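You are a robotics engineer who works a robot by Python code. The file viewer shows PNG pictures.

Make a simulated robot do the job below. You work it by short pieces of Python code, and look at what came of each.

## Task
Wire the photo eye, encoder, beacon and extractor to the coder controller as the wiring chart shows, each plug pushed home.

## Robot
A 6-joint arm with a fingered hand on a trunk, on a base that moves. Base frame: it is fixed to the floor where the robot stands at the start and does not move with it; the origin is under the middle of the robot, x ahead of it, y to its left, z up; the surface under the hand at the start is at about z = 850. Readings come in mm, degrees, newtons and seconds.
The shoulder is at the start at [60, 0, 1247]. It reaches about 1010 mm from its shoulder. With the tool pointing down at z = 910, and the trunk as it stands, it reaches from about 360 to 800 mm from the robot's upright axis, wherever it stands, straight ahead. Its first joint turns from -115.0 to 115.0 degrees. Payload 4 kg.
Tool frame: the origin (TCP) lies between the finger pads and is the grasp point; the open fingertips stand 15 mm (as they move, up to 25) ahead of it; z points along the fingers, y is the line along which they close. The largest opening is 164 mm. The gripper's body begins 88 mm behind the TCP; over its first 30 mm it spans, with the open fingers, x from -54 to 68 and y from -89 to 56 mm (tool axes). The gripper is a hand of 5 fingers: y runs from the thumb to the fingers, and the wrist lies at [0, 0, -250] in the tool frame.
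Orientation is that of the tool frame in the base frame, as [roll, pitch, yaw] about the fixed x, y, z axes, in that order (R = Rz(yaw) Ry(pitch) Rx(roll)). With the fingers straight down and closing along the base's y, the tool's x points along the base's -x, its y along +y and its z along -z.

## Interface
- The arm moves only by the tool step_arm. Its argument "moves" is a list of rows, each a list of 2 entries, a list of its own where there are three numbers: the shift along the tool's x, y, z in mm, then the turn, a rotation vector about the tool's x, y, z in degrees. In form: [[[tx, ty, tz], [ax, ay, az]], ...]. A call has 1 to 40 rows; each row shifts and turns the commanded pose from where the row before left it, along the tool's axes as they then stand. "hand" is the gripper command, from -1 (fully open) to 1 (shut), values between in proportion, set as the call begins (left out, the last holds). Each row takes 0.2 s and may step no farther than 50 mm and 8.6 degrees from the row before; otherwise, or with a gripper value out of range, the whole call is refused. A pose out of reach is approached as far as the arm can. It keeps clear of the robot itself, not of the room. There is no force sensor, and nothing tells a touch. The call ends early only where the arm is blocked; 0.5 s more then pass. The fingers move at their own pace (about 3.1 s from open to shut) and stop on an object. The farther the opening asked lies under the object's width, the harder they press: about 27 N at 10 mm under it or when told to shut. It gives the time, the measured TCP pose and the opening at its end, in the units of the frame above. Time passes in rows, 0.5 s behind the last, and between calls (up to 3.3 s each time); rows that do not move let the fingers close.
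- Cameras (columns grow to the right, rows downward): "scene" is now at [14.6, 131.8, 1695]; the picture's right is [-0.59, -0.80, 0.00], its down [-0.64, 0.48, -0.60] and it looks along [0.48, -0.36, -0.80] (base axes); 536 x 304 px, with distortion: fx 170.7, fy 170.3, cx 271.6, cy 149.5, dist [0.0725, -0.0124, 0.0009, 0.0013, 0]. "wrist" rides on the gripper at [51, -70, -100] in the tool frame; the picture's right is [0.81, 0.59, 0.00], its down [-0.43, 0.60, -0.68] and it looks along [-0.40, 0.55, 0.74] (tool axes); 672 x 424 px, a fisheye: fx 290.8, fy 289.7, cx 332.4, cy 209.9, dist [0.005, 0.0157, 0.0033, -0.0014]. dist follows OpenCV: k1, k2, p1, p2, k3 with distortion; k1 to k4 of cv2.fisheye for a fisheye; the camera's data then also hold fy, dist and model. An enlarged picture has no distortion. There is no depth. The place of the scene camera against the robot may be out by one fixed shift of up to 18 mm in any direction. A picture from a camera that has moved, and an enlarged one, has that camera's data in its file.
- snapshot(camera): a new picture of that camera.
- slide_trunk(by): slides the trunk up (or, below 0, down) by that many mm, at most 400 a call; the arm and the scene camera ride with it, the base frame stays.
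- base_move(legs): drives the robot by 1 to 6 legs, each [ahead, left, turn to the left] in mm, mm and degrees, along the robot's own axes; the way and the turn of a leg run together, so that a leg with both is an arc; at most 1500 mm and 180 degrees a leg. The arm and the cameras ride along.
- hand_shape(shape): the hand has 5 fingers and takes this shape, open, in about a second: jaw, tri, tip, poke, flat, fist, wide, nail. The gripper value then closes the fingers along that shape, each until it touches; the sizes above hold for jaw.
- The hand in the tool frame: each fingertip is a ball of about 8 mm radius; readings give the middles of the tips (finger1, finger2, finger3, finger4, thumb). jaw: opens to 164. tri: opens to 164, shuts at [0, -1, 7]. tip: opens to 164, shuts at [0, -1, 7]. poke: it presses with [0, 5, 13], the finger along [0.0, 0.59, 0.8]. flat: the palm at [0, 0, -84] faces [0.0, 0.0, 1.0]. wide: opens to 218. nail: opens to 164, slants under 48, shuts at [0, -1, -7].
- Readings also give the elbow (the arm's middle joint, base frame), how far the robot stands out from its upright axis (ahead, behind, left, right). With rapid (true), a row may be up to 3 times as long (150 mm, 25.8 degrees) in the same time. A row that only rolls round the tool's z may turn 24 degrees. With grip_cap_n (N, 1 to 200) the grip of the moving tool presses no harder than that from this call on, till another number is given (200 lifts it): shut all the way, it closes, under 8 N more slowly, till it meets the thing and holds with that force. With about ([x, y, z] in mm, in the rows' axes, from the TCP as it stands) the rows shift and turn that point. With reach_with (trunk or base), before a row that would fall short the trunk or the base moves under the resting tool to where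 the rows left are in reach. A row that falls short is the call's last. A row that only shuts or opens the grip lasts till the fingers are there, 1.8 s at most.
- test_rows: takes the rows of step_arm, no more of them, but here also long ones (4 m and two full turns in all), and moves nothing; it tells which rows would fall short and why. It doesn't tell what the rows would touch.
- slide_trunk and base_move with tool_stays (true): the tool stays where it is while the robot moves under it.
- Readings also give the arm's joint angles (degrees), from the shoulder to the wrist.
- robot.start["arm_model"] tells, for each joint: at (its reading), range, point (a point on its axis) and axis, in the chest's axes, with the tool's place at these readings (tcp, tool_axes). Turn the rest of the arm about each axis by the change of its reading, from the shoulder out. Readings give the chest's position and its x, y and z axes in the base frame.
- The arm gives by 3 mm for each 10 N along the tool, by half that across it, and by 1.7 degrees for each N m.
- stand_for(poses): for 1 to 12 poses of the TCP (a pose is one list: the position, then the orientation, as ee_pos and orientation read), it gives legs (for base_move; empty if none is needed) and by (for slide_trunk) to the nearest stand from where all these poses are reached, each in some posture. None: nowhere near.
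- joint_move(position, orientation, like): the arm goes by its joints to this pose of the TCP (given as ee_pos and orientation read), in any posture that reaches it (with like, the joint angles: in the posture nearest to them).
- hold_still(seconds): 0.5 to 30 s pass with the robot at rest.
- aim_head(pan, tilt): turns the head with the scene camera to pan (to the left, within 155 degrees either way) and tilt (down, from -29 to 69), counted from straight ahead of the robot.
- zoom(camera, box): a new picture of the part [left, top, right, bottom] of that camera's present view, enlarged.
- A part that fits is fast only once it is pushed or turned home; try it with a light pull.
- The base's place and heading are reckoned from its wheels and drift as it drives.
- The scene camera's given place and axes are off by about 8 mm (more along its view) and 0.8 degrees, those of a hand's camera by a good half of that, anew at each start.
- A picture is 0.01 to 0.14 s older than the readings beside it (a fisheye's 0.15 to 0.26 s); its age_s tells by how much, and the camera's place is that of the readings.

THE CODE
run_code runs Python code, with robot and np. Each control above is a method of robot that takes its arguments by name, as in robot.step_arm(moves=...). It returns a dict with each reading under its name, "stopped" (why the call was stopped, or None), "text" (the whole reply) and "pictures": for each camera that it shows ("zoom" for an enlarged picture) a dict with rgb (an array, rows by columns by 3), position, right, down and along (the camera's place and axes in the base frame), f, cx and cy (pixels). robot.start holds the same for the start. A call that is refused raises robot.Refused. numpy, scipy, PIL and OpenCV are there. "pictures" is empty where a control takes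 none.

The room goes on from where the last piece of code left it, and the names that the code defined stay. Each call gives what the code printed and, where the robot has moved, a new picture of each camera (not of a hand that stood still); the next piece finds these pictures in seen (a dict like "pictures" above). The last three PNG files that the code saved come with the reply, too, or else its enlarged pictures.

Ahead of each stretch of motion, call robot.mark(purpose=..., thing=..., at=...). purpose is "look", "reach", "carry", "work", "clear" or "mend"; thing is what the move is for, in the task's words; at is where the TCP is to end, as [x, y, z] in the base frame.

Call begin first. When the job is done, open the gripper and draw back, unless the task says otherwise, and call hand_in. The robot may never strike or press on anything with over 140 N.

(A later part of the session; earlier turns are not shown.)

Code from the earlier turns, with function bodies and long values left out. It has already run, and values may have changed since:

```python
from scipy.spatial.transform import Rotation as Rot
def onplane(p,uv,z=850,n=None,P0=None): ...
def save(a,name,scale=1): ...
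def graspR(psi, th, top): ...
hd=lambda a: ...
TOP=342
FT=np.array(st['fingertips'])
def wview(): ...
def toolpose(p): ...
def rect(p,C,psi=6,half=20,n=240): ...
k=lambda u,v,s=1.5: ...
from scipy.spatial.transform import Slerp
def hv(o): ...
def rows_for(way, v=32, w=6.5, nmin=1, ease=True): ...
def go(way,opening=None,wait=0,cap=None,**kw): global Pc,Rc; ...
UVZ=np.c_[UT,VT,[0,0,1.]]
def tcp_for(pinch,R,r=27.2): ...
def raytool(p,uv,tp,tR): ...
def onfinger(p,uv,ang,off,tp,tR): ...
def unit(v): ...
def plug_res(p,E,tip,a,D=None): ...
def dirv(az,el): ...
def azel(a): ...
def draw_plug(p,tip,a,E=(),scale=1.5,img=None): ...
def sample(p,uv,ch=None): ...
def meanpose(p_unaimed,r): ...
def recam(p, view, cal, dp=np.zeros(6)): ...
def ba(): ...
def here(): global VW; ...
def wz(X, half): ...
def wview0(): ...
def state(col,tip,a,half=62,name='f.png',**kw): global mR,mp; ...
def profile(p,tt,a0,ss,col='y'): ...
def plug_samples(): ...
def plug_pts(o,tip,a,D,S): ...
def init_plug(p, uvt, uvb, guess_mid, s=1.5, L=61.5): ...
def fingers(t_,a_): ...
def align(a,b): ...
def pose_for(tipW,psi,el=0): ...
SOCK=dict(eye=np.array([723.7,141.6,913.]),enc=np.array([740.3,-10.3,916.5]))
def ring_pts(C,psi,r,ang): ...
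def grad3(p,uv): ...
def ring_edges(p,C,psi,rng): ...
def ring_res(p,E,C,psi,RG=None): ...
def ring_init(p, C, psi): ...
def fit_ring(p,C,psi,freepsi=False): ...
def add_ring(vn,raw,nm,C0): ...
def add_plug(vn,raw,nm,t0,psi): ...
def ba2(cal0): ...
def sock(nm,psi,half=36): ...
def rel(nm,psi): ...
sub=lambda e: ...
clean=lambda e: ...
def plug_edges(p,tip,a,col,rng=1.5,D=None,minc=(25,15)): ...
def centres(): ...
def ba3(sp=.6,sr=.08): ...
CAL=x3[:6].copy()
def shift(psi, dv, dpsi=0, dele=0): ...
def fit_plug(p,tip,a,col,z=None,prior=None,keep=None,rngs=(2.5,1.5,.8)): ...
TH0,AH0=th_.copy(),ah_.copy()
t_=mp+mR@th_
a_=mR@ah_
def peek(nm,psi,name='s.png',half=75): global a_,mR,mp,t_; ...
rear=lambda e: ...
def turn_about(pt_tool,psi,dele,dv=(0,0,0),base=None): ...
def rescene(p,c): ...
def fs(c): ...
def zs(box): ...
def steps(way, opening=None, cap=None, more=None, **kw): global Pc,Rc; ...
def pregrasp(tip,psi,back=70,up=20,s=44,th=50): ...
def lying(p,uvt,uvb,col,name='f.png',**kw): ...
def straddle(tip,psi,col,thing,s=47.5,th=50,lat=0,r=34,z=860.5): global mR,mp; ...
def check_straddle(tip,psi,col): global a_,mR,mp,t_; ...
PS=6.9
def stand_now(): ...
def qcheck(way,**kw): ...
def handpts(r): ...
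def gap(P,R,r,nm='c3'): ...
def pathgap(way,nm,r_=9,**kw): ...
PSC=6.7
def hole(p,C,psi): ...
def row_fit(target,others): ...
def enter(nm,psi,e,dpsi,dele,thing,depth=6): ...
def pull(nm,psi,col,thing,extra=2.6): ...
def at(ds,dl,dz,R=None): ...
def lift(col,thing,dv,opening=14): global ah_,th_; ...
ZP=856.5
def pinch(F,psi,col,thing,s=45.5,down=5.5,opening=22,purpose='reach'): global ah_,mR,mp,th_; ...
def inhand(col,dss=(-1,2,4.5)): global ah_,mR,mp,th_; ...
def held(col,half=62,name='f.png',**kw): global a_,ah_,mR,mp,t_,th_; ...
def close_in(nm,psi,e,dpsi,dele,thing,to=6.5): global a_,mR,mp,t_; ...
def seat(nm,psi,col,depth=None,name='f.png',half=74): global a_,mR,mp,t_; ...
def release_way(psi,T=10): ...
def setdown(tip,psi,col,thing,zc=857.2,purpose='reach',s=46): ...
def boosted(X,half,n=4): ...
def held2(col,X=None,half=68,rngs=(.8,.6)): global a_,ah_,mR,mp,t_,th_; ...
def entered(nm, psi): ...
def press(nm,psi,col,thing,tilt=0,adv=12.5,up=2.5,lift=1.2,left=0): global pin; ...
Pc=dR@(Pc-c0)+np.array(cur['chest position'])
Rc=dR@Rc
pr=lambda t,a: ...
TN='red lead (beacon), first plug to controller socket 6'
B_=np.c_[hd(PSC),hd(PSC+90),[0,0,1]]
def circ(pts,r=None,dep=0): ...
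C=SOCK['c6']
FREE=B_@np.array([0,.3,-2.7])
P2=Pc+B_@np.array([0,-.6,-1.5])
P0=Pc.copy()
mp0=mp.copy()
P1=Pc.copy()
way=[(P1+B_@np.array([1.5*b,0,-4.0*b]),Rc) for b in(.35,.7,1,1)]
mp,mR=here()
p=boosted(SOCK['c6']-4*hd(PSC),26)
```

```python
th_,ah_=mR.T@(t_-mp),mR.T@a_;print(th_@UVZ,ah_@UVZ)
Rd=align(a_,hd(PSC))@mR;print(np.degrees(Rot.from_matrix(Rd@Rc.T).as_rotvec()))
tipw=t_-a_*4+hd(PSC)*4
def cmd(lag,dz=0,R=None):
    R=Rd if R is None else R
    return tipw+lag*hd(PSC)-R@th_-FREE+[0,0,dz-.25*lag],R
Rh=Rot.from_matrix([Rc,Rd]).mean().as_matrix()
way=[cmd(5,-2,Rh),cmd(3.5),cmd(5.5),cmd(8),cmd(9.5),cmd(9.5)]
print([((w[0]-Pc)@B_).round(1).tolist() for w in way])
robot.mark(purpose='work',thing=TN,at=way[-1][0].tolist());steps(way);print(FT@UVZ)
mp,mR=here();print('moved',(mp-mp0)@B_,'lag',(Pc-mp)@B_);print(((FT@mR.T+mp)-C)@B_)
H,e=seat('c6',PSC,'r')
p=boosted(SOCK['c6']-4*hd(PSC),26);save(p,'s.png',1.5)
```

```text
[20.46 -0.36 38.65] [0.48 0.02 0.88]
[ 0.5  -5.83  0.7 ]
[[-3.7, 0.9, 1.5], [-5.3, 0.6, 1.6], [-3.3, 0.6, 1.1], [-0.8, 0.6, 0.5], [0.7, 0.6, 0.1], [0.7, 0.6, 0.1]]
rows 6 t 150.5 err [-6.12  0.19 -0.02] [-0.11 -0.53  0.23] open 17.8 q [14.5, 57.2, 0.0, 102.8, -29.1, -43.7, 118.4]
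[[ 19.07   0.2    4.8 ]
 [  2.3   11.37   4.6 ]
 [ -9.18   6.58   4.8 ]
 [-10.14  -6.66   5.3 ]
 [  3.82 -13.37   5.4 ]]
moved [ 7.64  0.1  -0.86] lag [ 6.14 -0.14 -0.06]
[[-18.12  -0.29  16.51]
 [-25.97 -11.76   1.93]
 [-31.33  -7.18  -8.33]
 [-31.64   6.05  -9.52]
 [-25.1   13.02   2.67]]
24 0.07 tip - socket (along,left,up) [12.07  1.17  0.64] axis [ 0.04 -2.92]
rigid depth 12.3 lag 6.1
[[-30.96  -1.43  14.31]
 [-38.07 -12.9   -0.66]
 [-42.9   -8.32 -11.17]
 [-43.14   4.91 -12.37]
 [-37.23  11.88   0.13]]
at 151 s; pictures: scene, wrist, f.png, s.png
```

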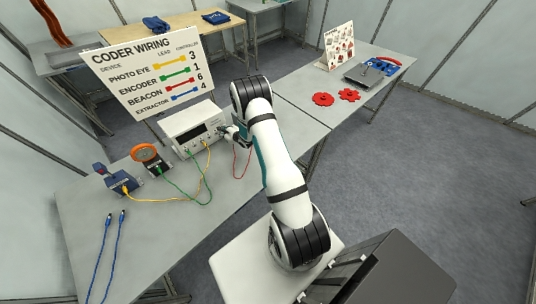

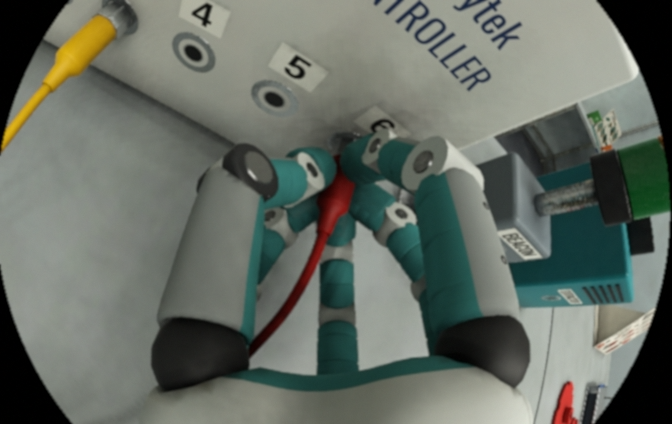

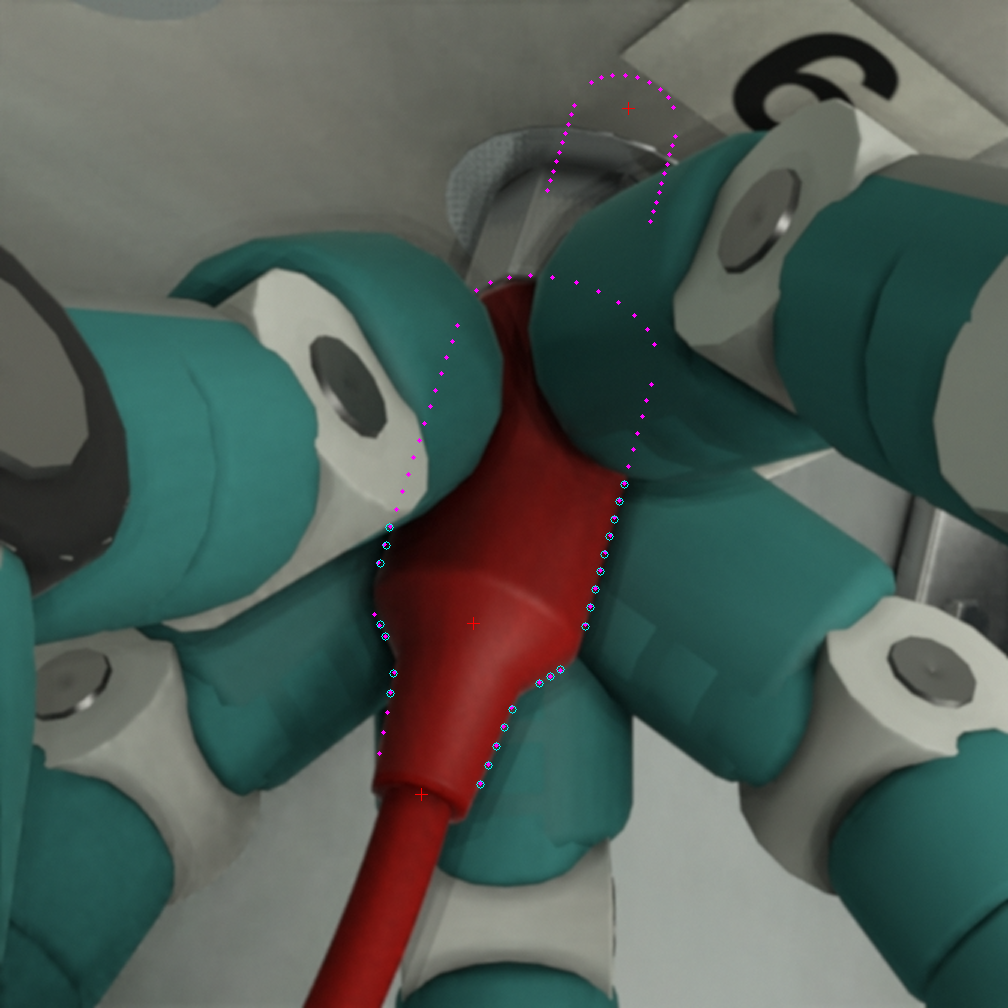

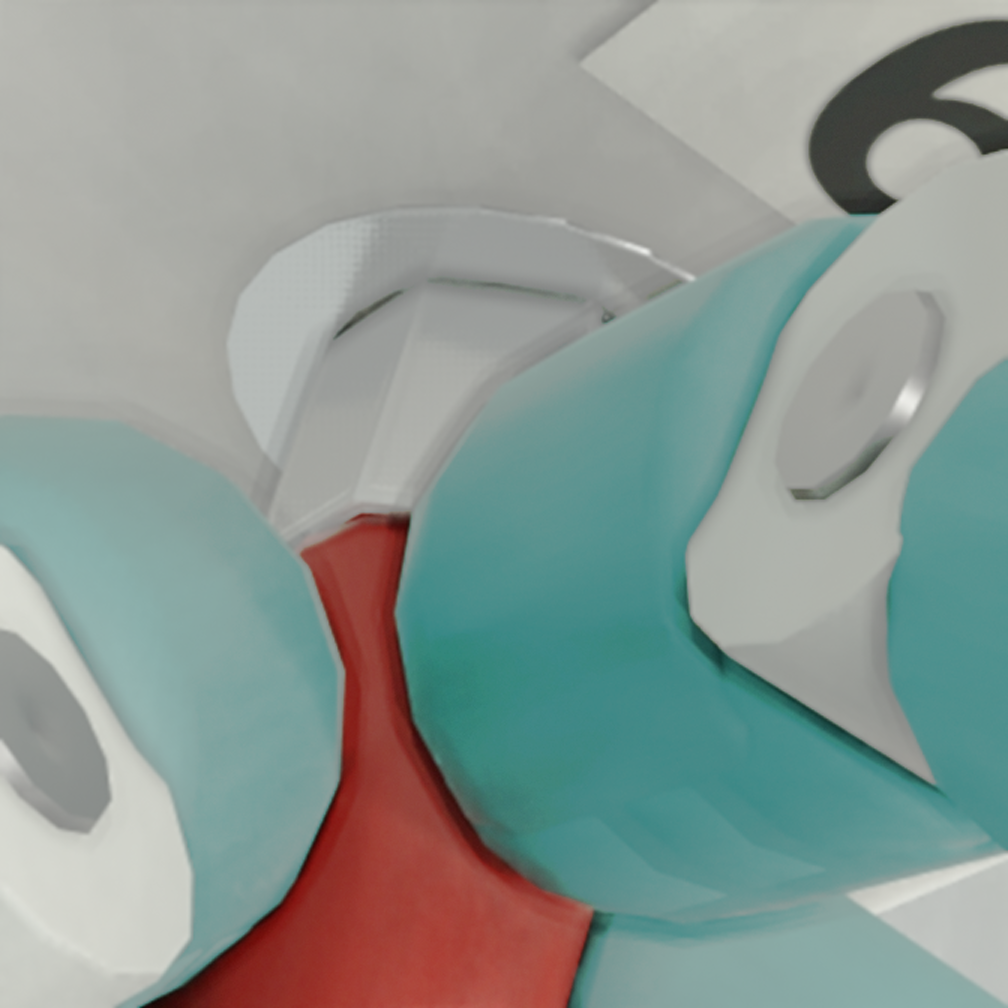

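```python
mpH=mp.copy();Rm_=Rot.from_matrix([Rc,mR]).mean().as_matrix()
Pp=mp-FREE+B_@np.array([-2.9,0,.5])
way=[(Pc+(Pp-Pc)*a,Rm_) for a in(.35,.7,1)]
robot.mark(purpose='work',thing=TN+' (light pull)',at=Pp.tolist());steps(way)
mp,mR=here();print('moved',(mp-mpH)@B_,'lag',(Pc-mp)@B_)
H,e=seat('c6',PSC,'r')
p=boosted(SOCK['c6']-4*hd(PSC),26);save(p,'s.png',1.5)
```

```text
rows 3 t 151.5 err [ 2.14 -0.1  -1.78] [-0.05 -0.6   0.17] open 17.7 q [14.8, 56.7, 0.0, 103.8, -29.0, -44.6, 118.0]
moved [-0.57 -0.18  1.53] lag [-2.33 -0.12  1.67]
23 0.07 tip - socket (along,left,up) [12.52  0.86  0.94] axis [ 0.36 -3.49]
rigid depth 11.8 lag -2.3
[[-32.46  -0.49  14.61]
 [-38.01 -12.5    1.36]
 [-43.67  -7.39  -9.51]
 [-44.02   5.28 -11.63]
 [-38.47  12.9    1.98]]
at 152 s; pictures: scene, wrist, f.png, s.png
```

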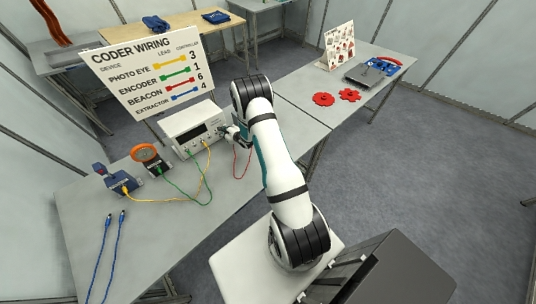

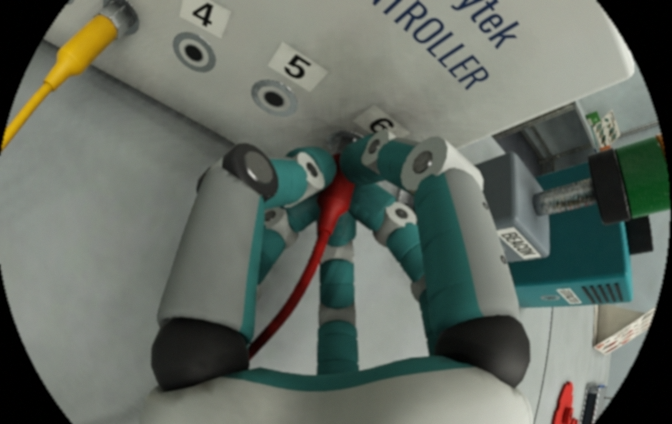

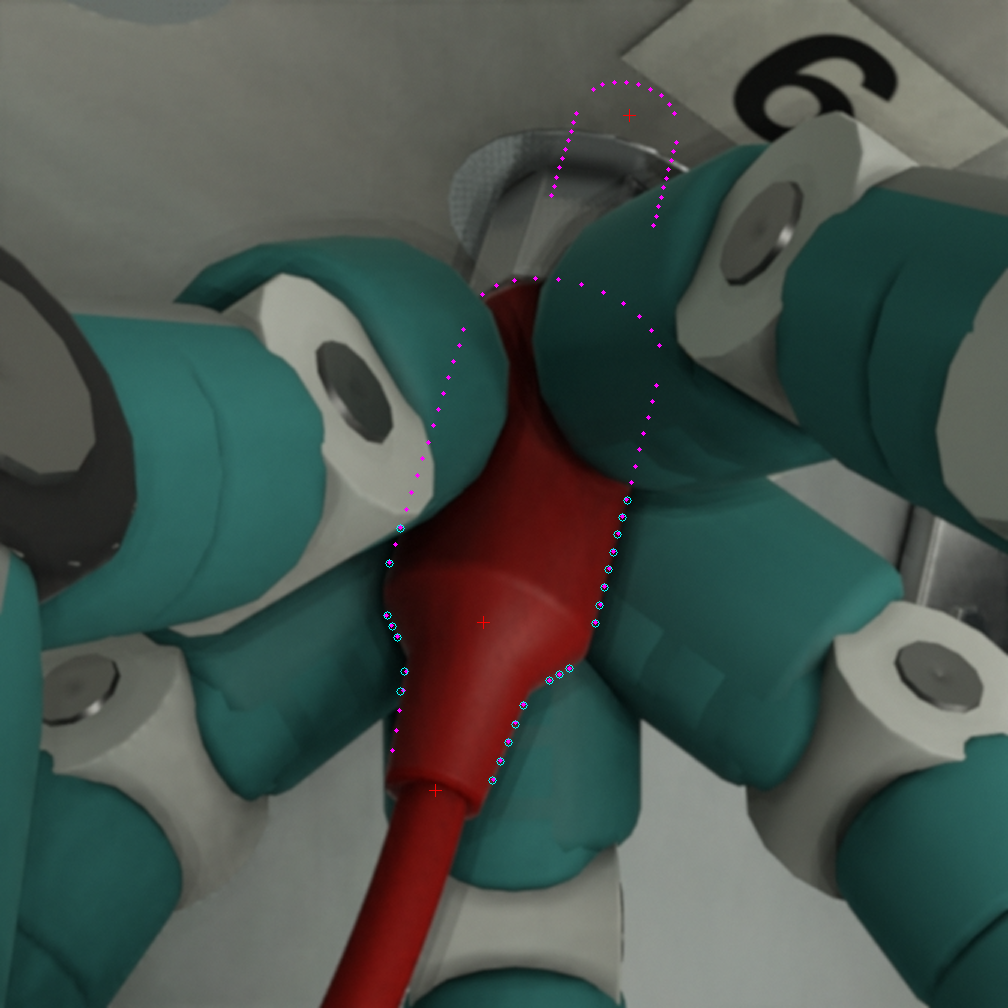

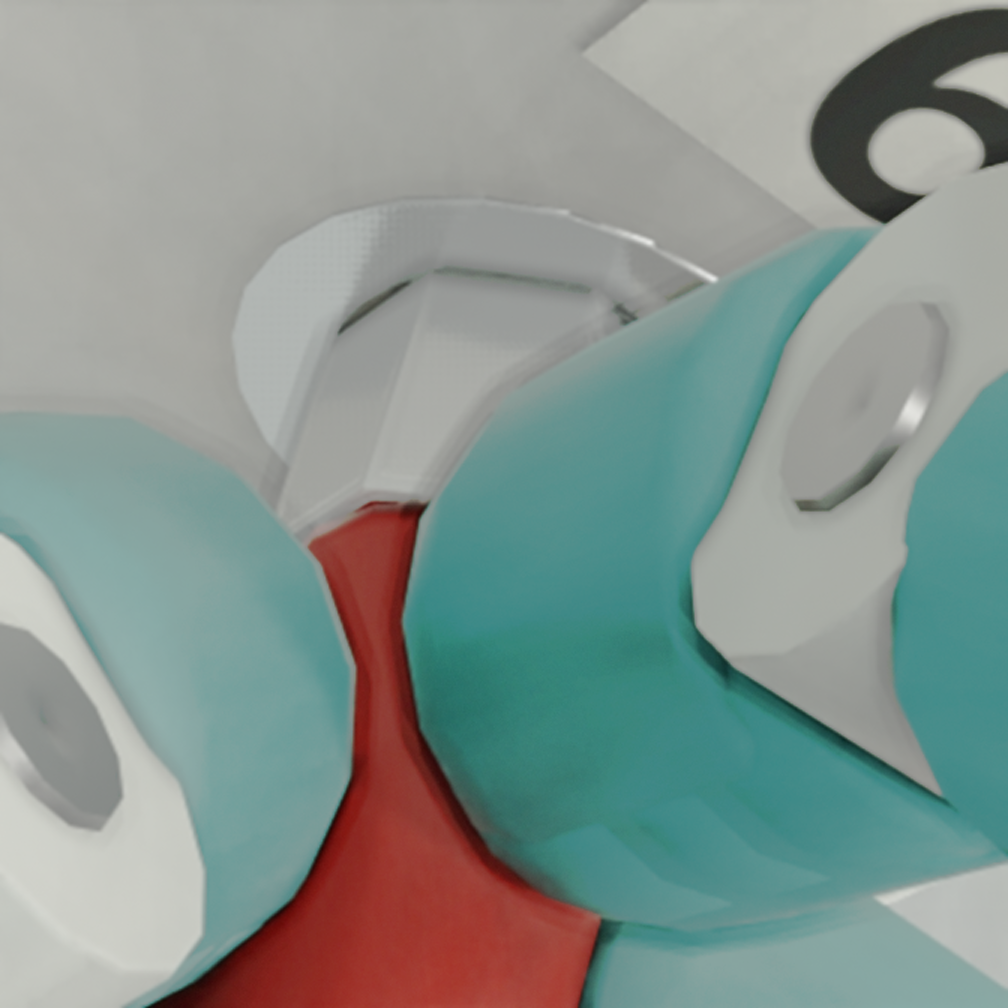

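```python
Rr=graspR(0,56,TOP)
sl=Slerp([0,1],Rot.from_matrix([Rc,Rr]))
way=[(Pc+B_@np.array(a),sl(b).as_matrix()) for a,b in [((1,0,-.5),0),((0,0,-.5),0),((-2,0,1),0),((-3.5,0,9),0),((-5,0,22),0),((-10,0,35),.15),((-24,-6,46),.5),((-42,-16,50),1)]]
print([gap(P+FREE,R,34,'c6')[0] for P,R in way])
robot.mark(purpose='clear',thing='red lead (beacon), plug in controller socket 6',at=way[-1][0].tolist());steps(way,opening=52)
mp,mR=here();p=wz(SOCK['c6']-20*hd(PSC),45);save(p,'s.png',1.5)
w=robot.snapshot(camera='wrist')['pictures']['wrist'];save(w,'f.png',1.5)
```

```text
[np.float64(1.4), np.float64(2.4), np.float64(4.4), np.float64(5.9), np.float64(7.4), np.float64(12.0), np.float64(25.2), np.float64(42.2)]
rows 8 t 153.7 err [ 0.79  1.29 -1.18] [-0.04  0.19  0.09] open 53.2 q [14.4, 43.8, 0.0, 114.5, -21.3, -35.3, 117.3]
at 154 s; pictures: scene, wrist, s.png, f.png
```

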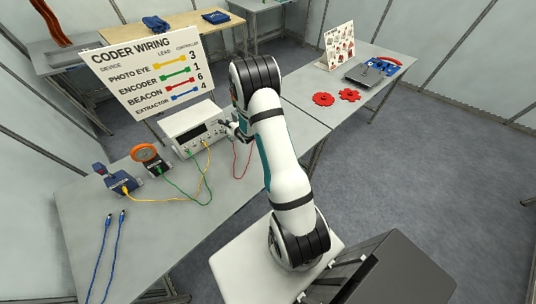

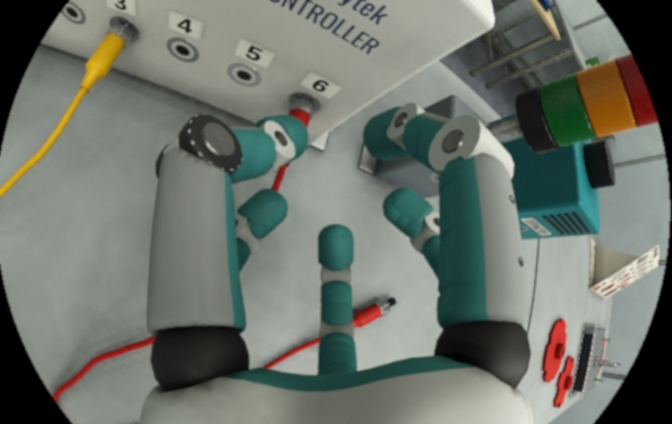

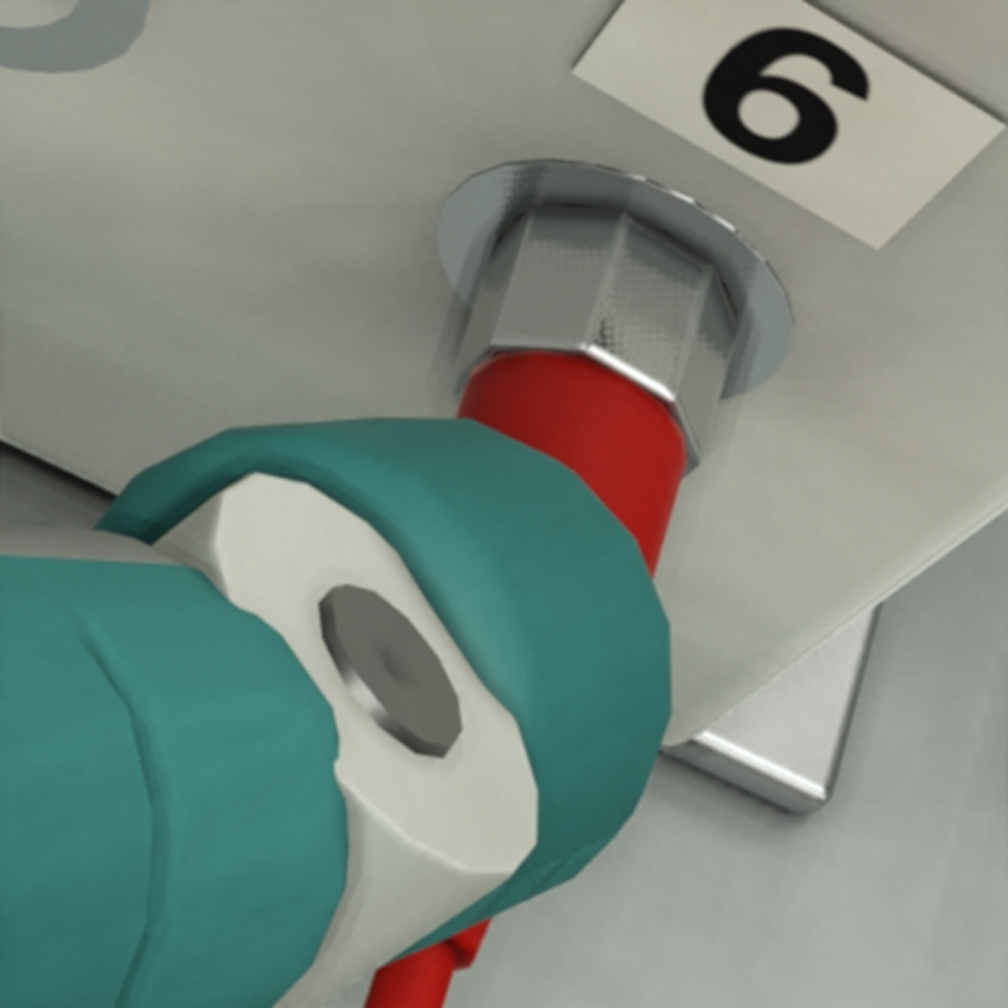

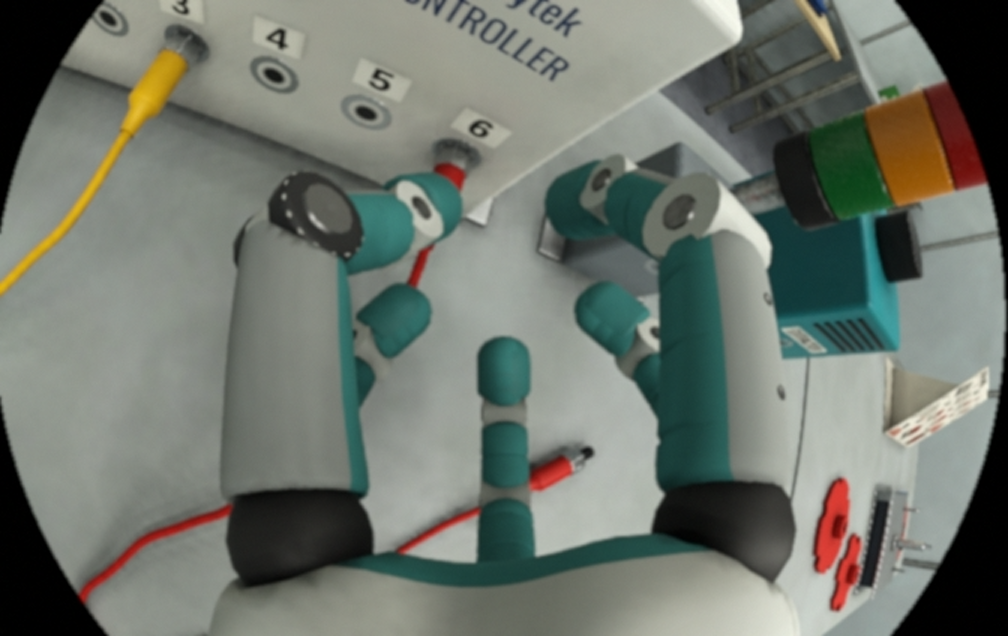

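```python
w=recam(robot.snapshot(camera='wrist')['pictures']['wrist'],VW,CAL)
t0=onplane(w,k(591,452),ZP);b0=onplane(w,k(532,480),ZP);print(t0,azel(unit(t0-b0)))
p=wz(t0-25*unit(t0-b0),40)
t,a,E,sd=fit_plug(p,t0,unit(t0-b0),'r',prior=pr);print(t,azel(a),len(E),sd);save(draw_plug(p,t,a,E),'f.png')
r1=t.copy();ps1=azel(a)[0]
cab=[onplane(w,k(*q),852.5) for q in[(480,512),(440,528),(400,550),(230,512),(140,542),(85,597)]];print(np.round(cab))
Pa,Ra=pregrasp(r1,ps1,back=16,up=16,s=46)
way=[(0.5*(Pc+Pa)+[-6,-6,20],Rot.from_matrix([Rc,Ra]).mean().as_matrix()),(Pa,Ra)]
Q=qcheck(way,v=40,w=7.8);print(Pa,Q[-1])
s=zs([200,90,300,190]);save(s,'s.png',1.5)
```

```text
[ 687.22 -573.77  856.5 ] (np.float64(-53.82984108567556), np.float64(0.0))
[ 687.86 -574.37  855.67] (np.float64(-51.419633468802395), np.float64(-1.2566253914105956)) 64 0.07445115982665658
[[ 629. -507.  852.]
 [ 613. -485.  852.]
 [ 594. -466.  852.]
 [ 586. -370.  852.]
 [ 550. -328.  852.]
 [ 503. -305.  852.]]
q min [ 10.  43. 107. -18. -36.  83.] max [ 15.  52. 117.  60. -33. 116.] step [ 1.  3.  3. 12.  1.  5.]
[ 659.22 -538.46  912.85] [  9.89  51.74   0.   106.67  59.61 -36.    83.46]
at 154 s; pictures: f.png, s.png
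```

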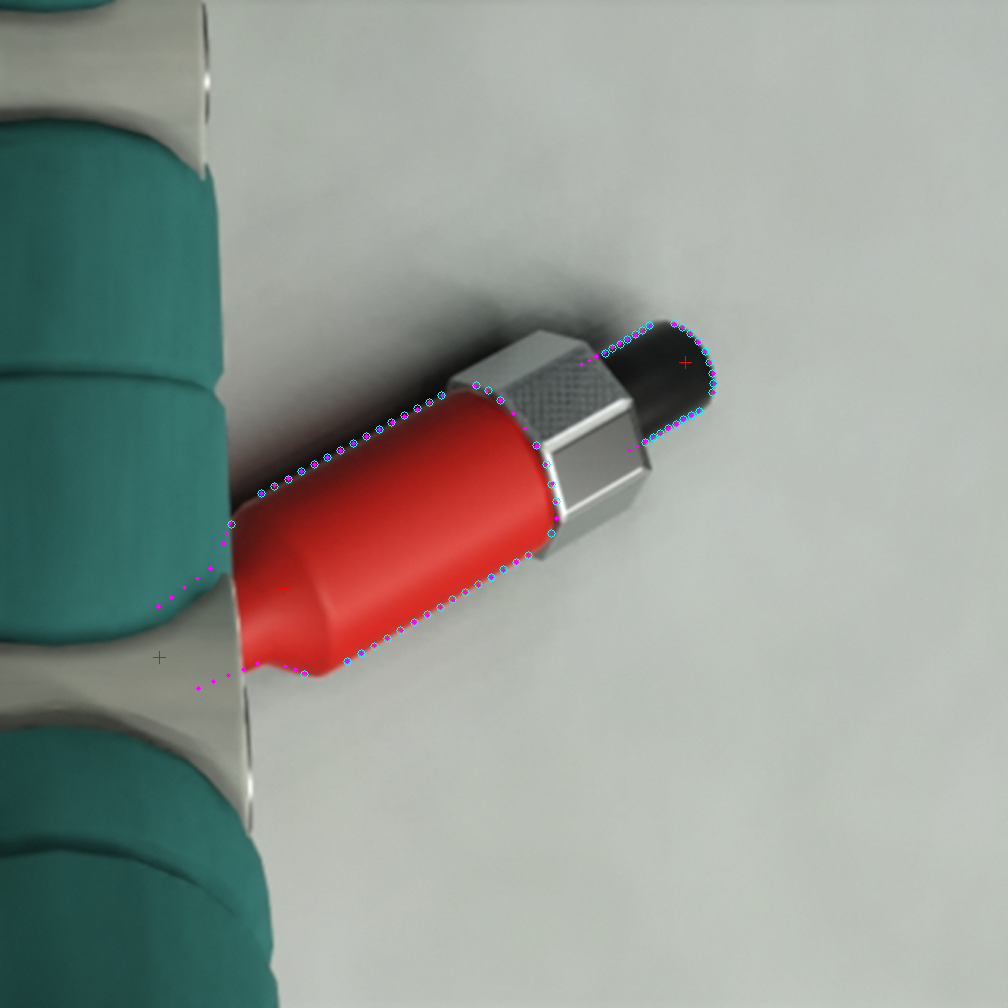

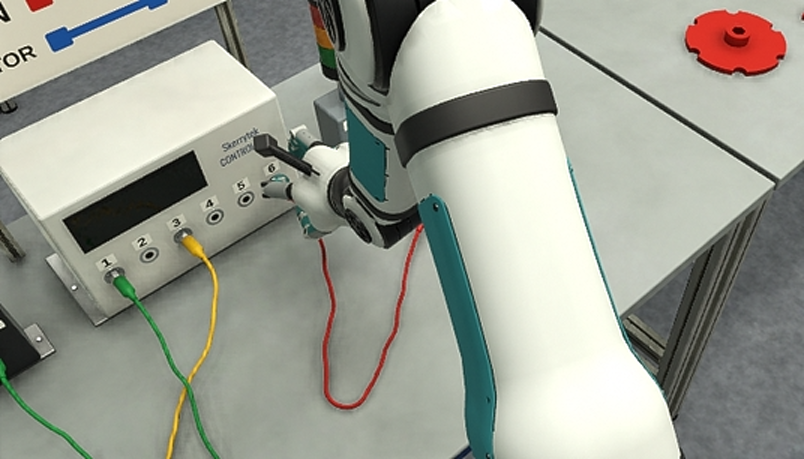

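```python
r1=np.array([687.0,-573.6,857.3]);ps1=-51.4;TN='red lead (beacon), second plug'
Pa,Ra=pregrasp(r1,ps1,back=16,up=16,s=46)
way=[(0.5*(Pc+Pa)+[-4,-6,16],Rot.from_matrix([Rc,Ra]).mean().as_matrix()),(Pa,Ra)]
robot.mark(purpose='reach',thing=TN,at=Pa.tolist());go(way,v=40,w=7.8)
D2,F=check_straddle(r1,ps1,'r');print(mp-Pc)
```

```text
rows 9 t 155.9 err [ 1.46  0.1  -2.15] [ 0.01 -0.2   0.12] open 53.2 q [9.8, 51.9, 0.0, 106.8, 58.7, -36.4, 84.5]
fit [ 684.59 -576.36  855.18] [-52.06  -1.36] 83 0.09
[[ 34.66   0.12   5.9 ]
 [ 10.68  31.54   5.9 ]
 [-27.51  20.61   6.5 ]
 [-27.   -20.13   7.7 ]
 [ 10.7  -32.27   5.7 ]] 
pair along,left,up [-59.48 -17.09  28.38] [-58.77  23.65  28.06]
[ 0.58  0.2  -2.58]
at 156 s; pictures: scene, wrist, f.png
```

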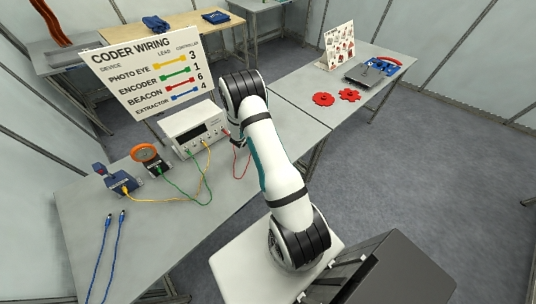

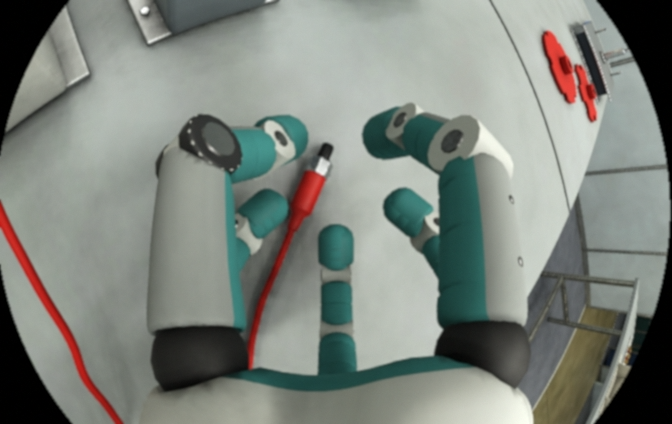

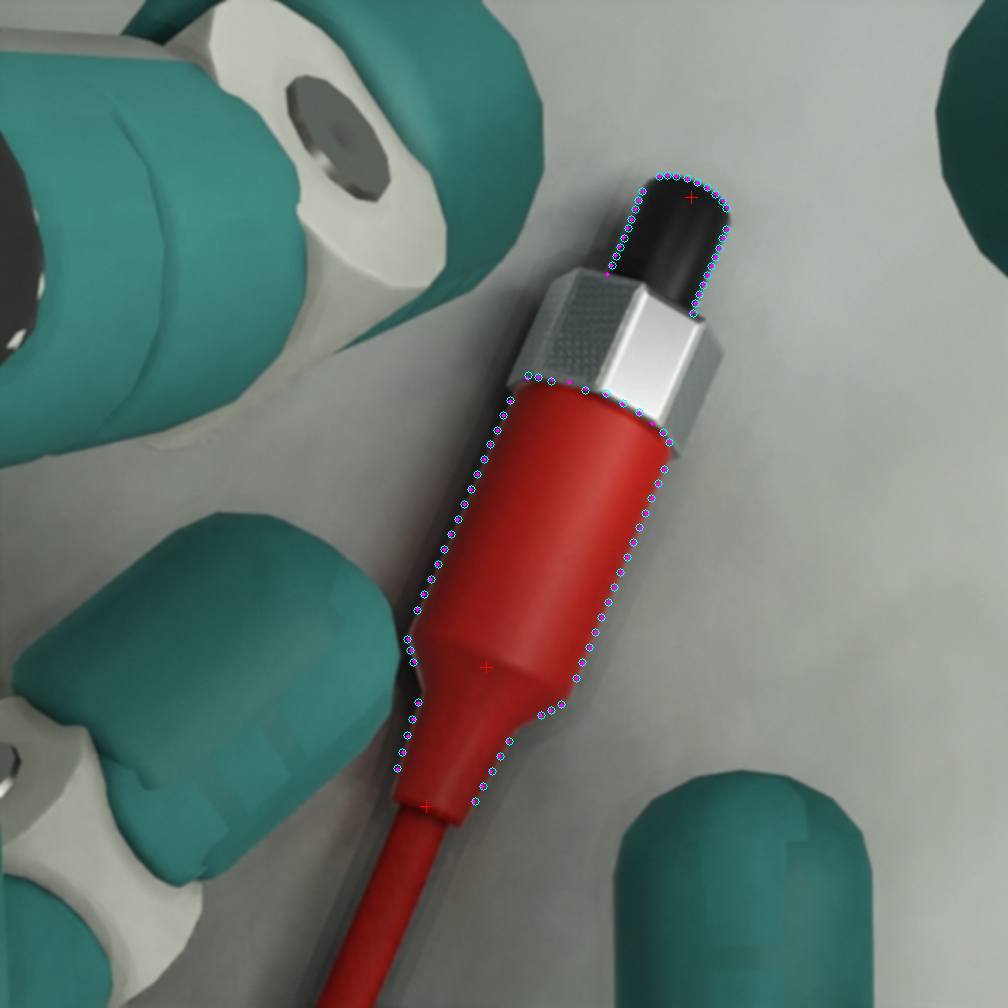

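```python
tip=np.array([685.2,-575.6,857.3]);psi=-52.0
F,m,u=setdown(tip,psi,'r',TN)
```

```text
rows 6 t 157.3 err [ 0.69 -0.72 -1.02] [-0.19 -0.24  0.32] open 53.1 q [10.9, 56.4, 0.0, 103.0, 57.3, -36.6, 85.5]
fit [ 687.84 -573.84  855.56] [-51.24  -1.91] 82 0.074
[[ 34.66   0.12   5.9 ]
 [ 10.68  31.54   5.9 ]
 [-26.72  20.76   5.8 ]
 [-27.   -20.13   5.1 ]
 [ 10.7  -32.27   5.7 ]] 
pair along,left,up [-46.26 -22.98   1.84] [-46.65  17.91   2.08]
pair [-46.36  -2.53   3.51] u -26.9 z 859.1
at 157 s; pictures: scene, wrist, f.png
```

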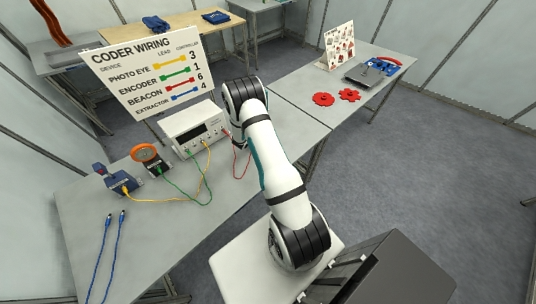

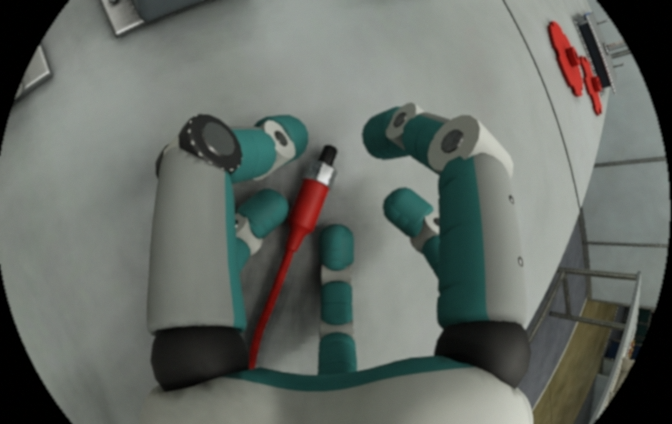

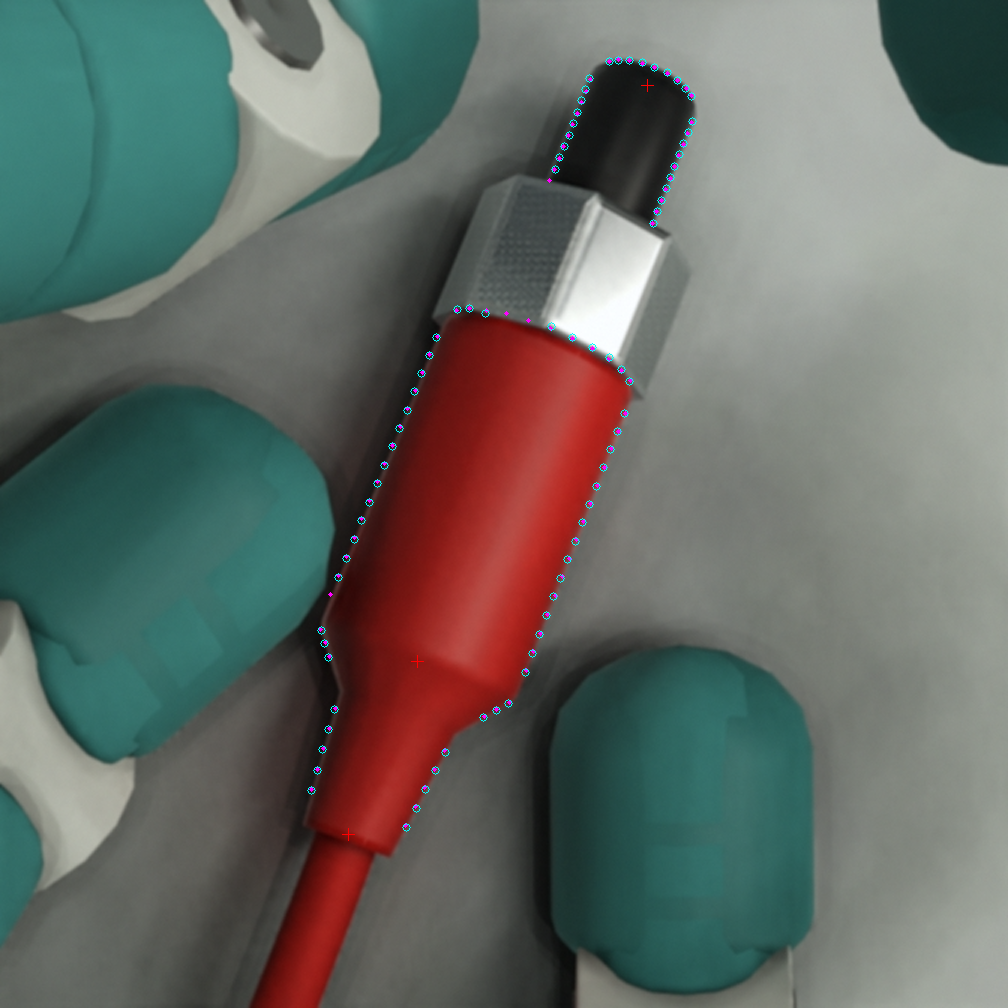

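```python
p=pinch(F,psi,'r',TN,opening=19)
th_,ah_=TH0+1.5*AH0,AH0.copy();p=held('r',half=68)
```

```text
[ 2.23  0.65 -5.5 ]
rows 4 t 158.6 err [ 0.16  0.13 -2.62] [-0.19 -0.24  0.32] open 31.8 q [10.8, 57.5, 0.0, 102.2, 57.1, -36.7, 85.9]
[[  7.43  -0.85  -2.6 ]
 [  3.52   9.56  -1.7 ]
 [ -8.54  12.37   1.1 ]
 [ -8.64 -13.22   1.1 ]
 [  3.69 -10.05  -0.7 ]]
rows 2 t 159.1 err [ 1.36  0.13 -1.32] [-0.19 -0.24  0.32] open 31.4 q [10.7, 57.1, 0.0, 102.4, 57.4, -36.7, 85.6]
[[  7.75   0.1   -3.3 ]
 [  3.52   9.56  -1.7 ]
 [ -8.54  12.37   1.1 ]
 [ -8.64 -13.22   1.1 ]
 [  2.74  -9.41  -1.1 ]]
tip [ 689.5  -575.23  871.15] azel [-50.13   3.51] 46 0.103 | in hand [16.24 -0.95 32.72] [ 0.68 -0.03  0.73] 46.8
[[-32.07  -0.15  18.5 ]
 [-34.06  -9.57  14.33]
 [-40.36 -12.22   3.63]
 [-39.73  13.35   3.52]
 [-33.64   9.4   13.33]]
at 159 s; pictures: scene, wrist, s.png, f.png
```

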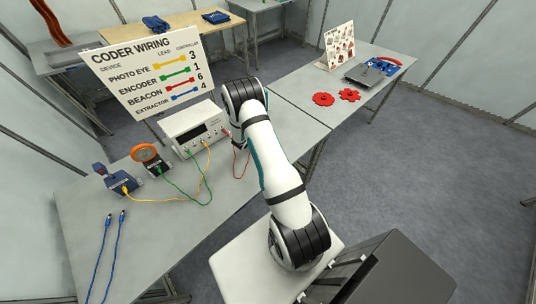

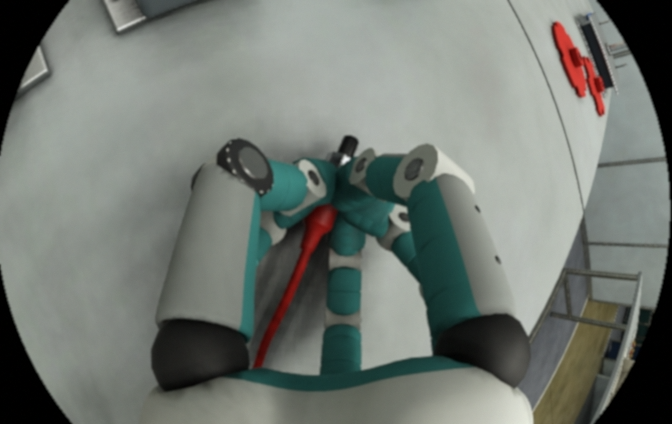

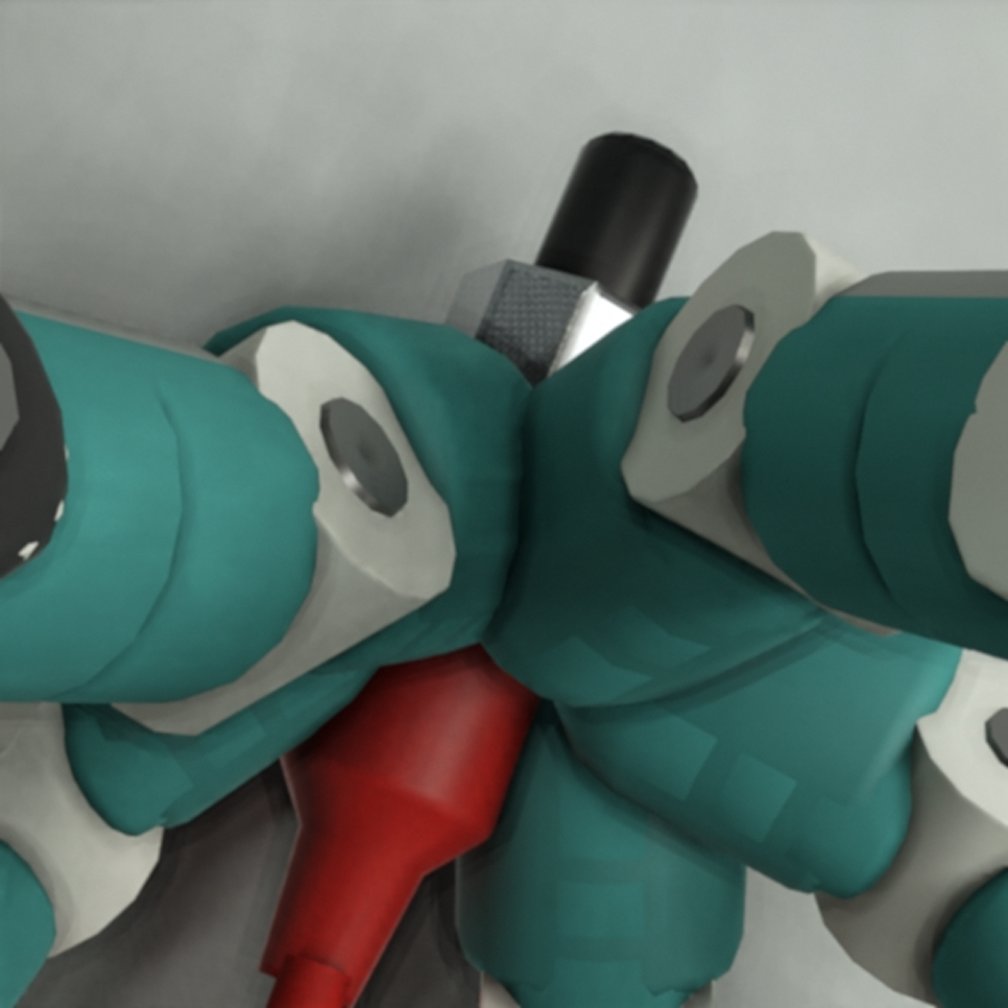

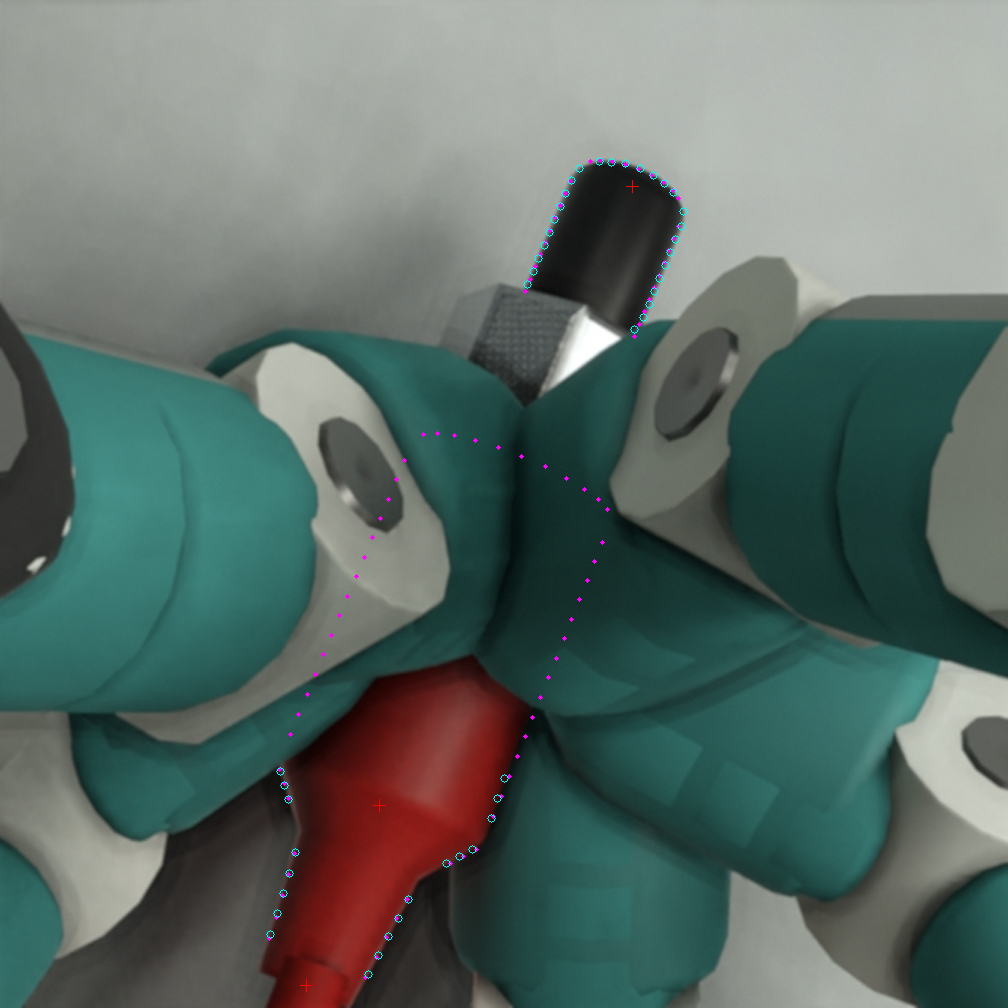

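```python
TN='red lead, second plug to the beacon'
SOCK['bea']=np.array([802.8,-539.,917.3]);SOCK['ext']=np.array([823.1,-708.,917.5])
Pe,Re=pose_for(SOCK['bea']-24*hd(PS)+[0,0,2.5],PS,0)
Pm,Rm=pose_for([738,-560,908],-22,1)
way=[(Pm,Rm),(Pe,Re)]
Q=qcheck(way,v=30,w=7);g=pathgap(way,'bea',v=30,w=7);print(Q[-1])
if Q[:,6].max()<168 and g>20:
    robot.mark(purpose='carry',thing=TN,at=Pe.tolist())
    go(way,v=30,w=7);print(FT@UVZ)
    p=held('r',half=68,rngs=(1.5,.8));ps=sock('bea',PS);e=rel('bea',PS);save(ps,'s.png')
```

```text
q min [ 11.  51.  92. -71. -35.  85.] max [ 27.  56. 105.  55. -21. 153.] step [ 2.  2.  3. 18.  3. 12.]
least gap to the face 40.6
[ 27.18  54.82   0.    91.98 -70.73 -24.58 153.23]
rows 11 t 162.5 err [-0.05  0.39 -0.79] [ 0.06  0.14 -0.07] open 31.4 q [27.1, 54.5, 0.0, 92.3, -70.4, -24.6, 153.1]
[[  7.75   0.1   -3.3 ]
 [  3.52   9.56  -1.7 ]
 [ -7.62  12.45   0.8 ]
 [ -8.64 -13.22   1.1 ]
 [  2.74  -9.41  -1.1 ]]
tip [ 778.4  -541.57  917.36] azel [ 5.97 -3.79] 45 0.07 | in hand [15.39 -0.78 33.87] [ 0.64 -0.01  0.77] 50.4
[[-33.5   -0.52  17.83]
 [-35.08  -9.95  13.54]
 [-40.29 -12.78   3.36]
 [-40.42  12.89   2.41]
 [-34.89   9.01  12.58]]
socket bea [ 800.42 -539.2   918.  ] 132 0.49
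tip - socket (along,left,up) [-22.14   0.3   -0.63] axis [-0.93 -3.79]
at 162 s; pictures: scene, wrist, f.png, s.png
```

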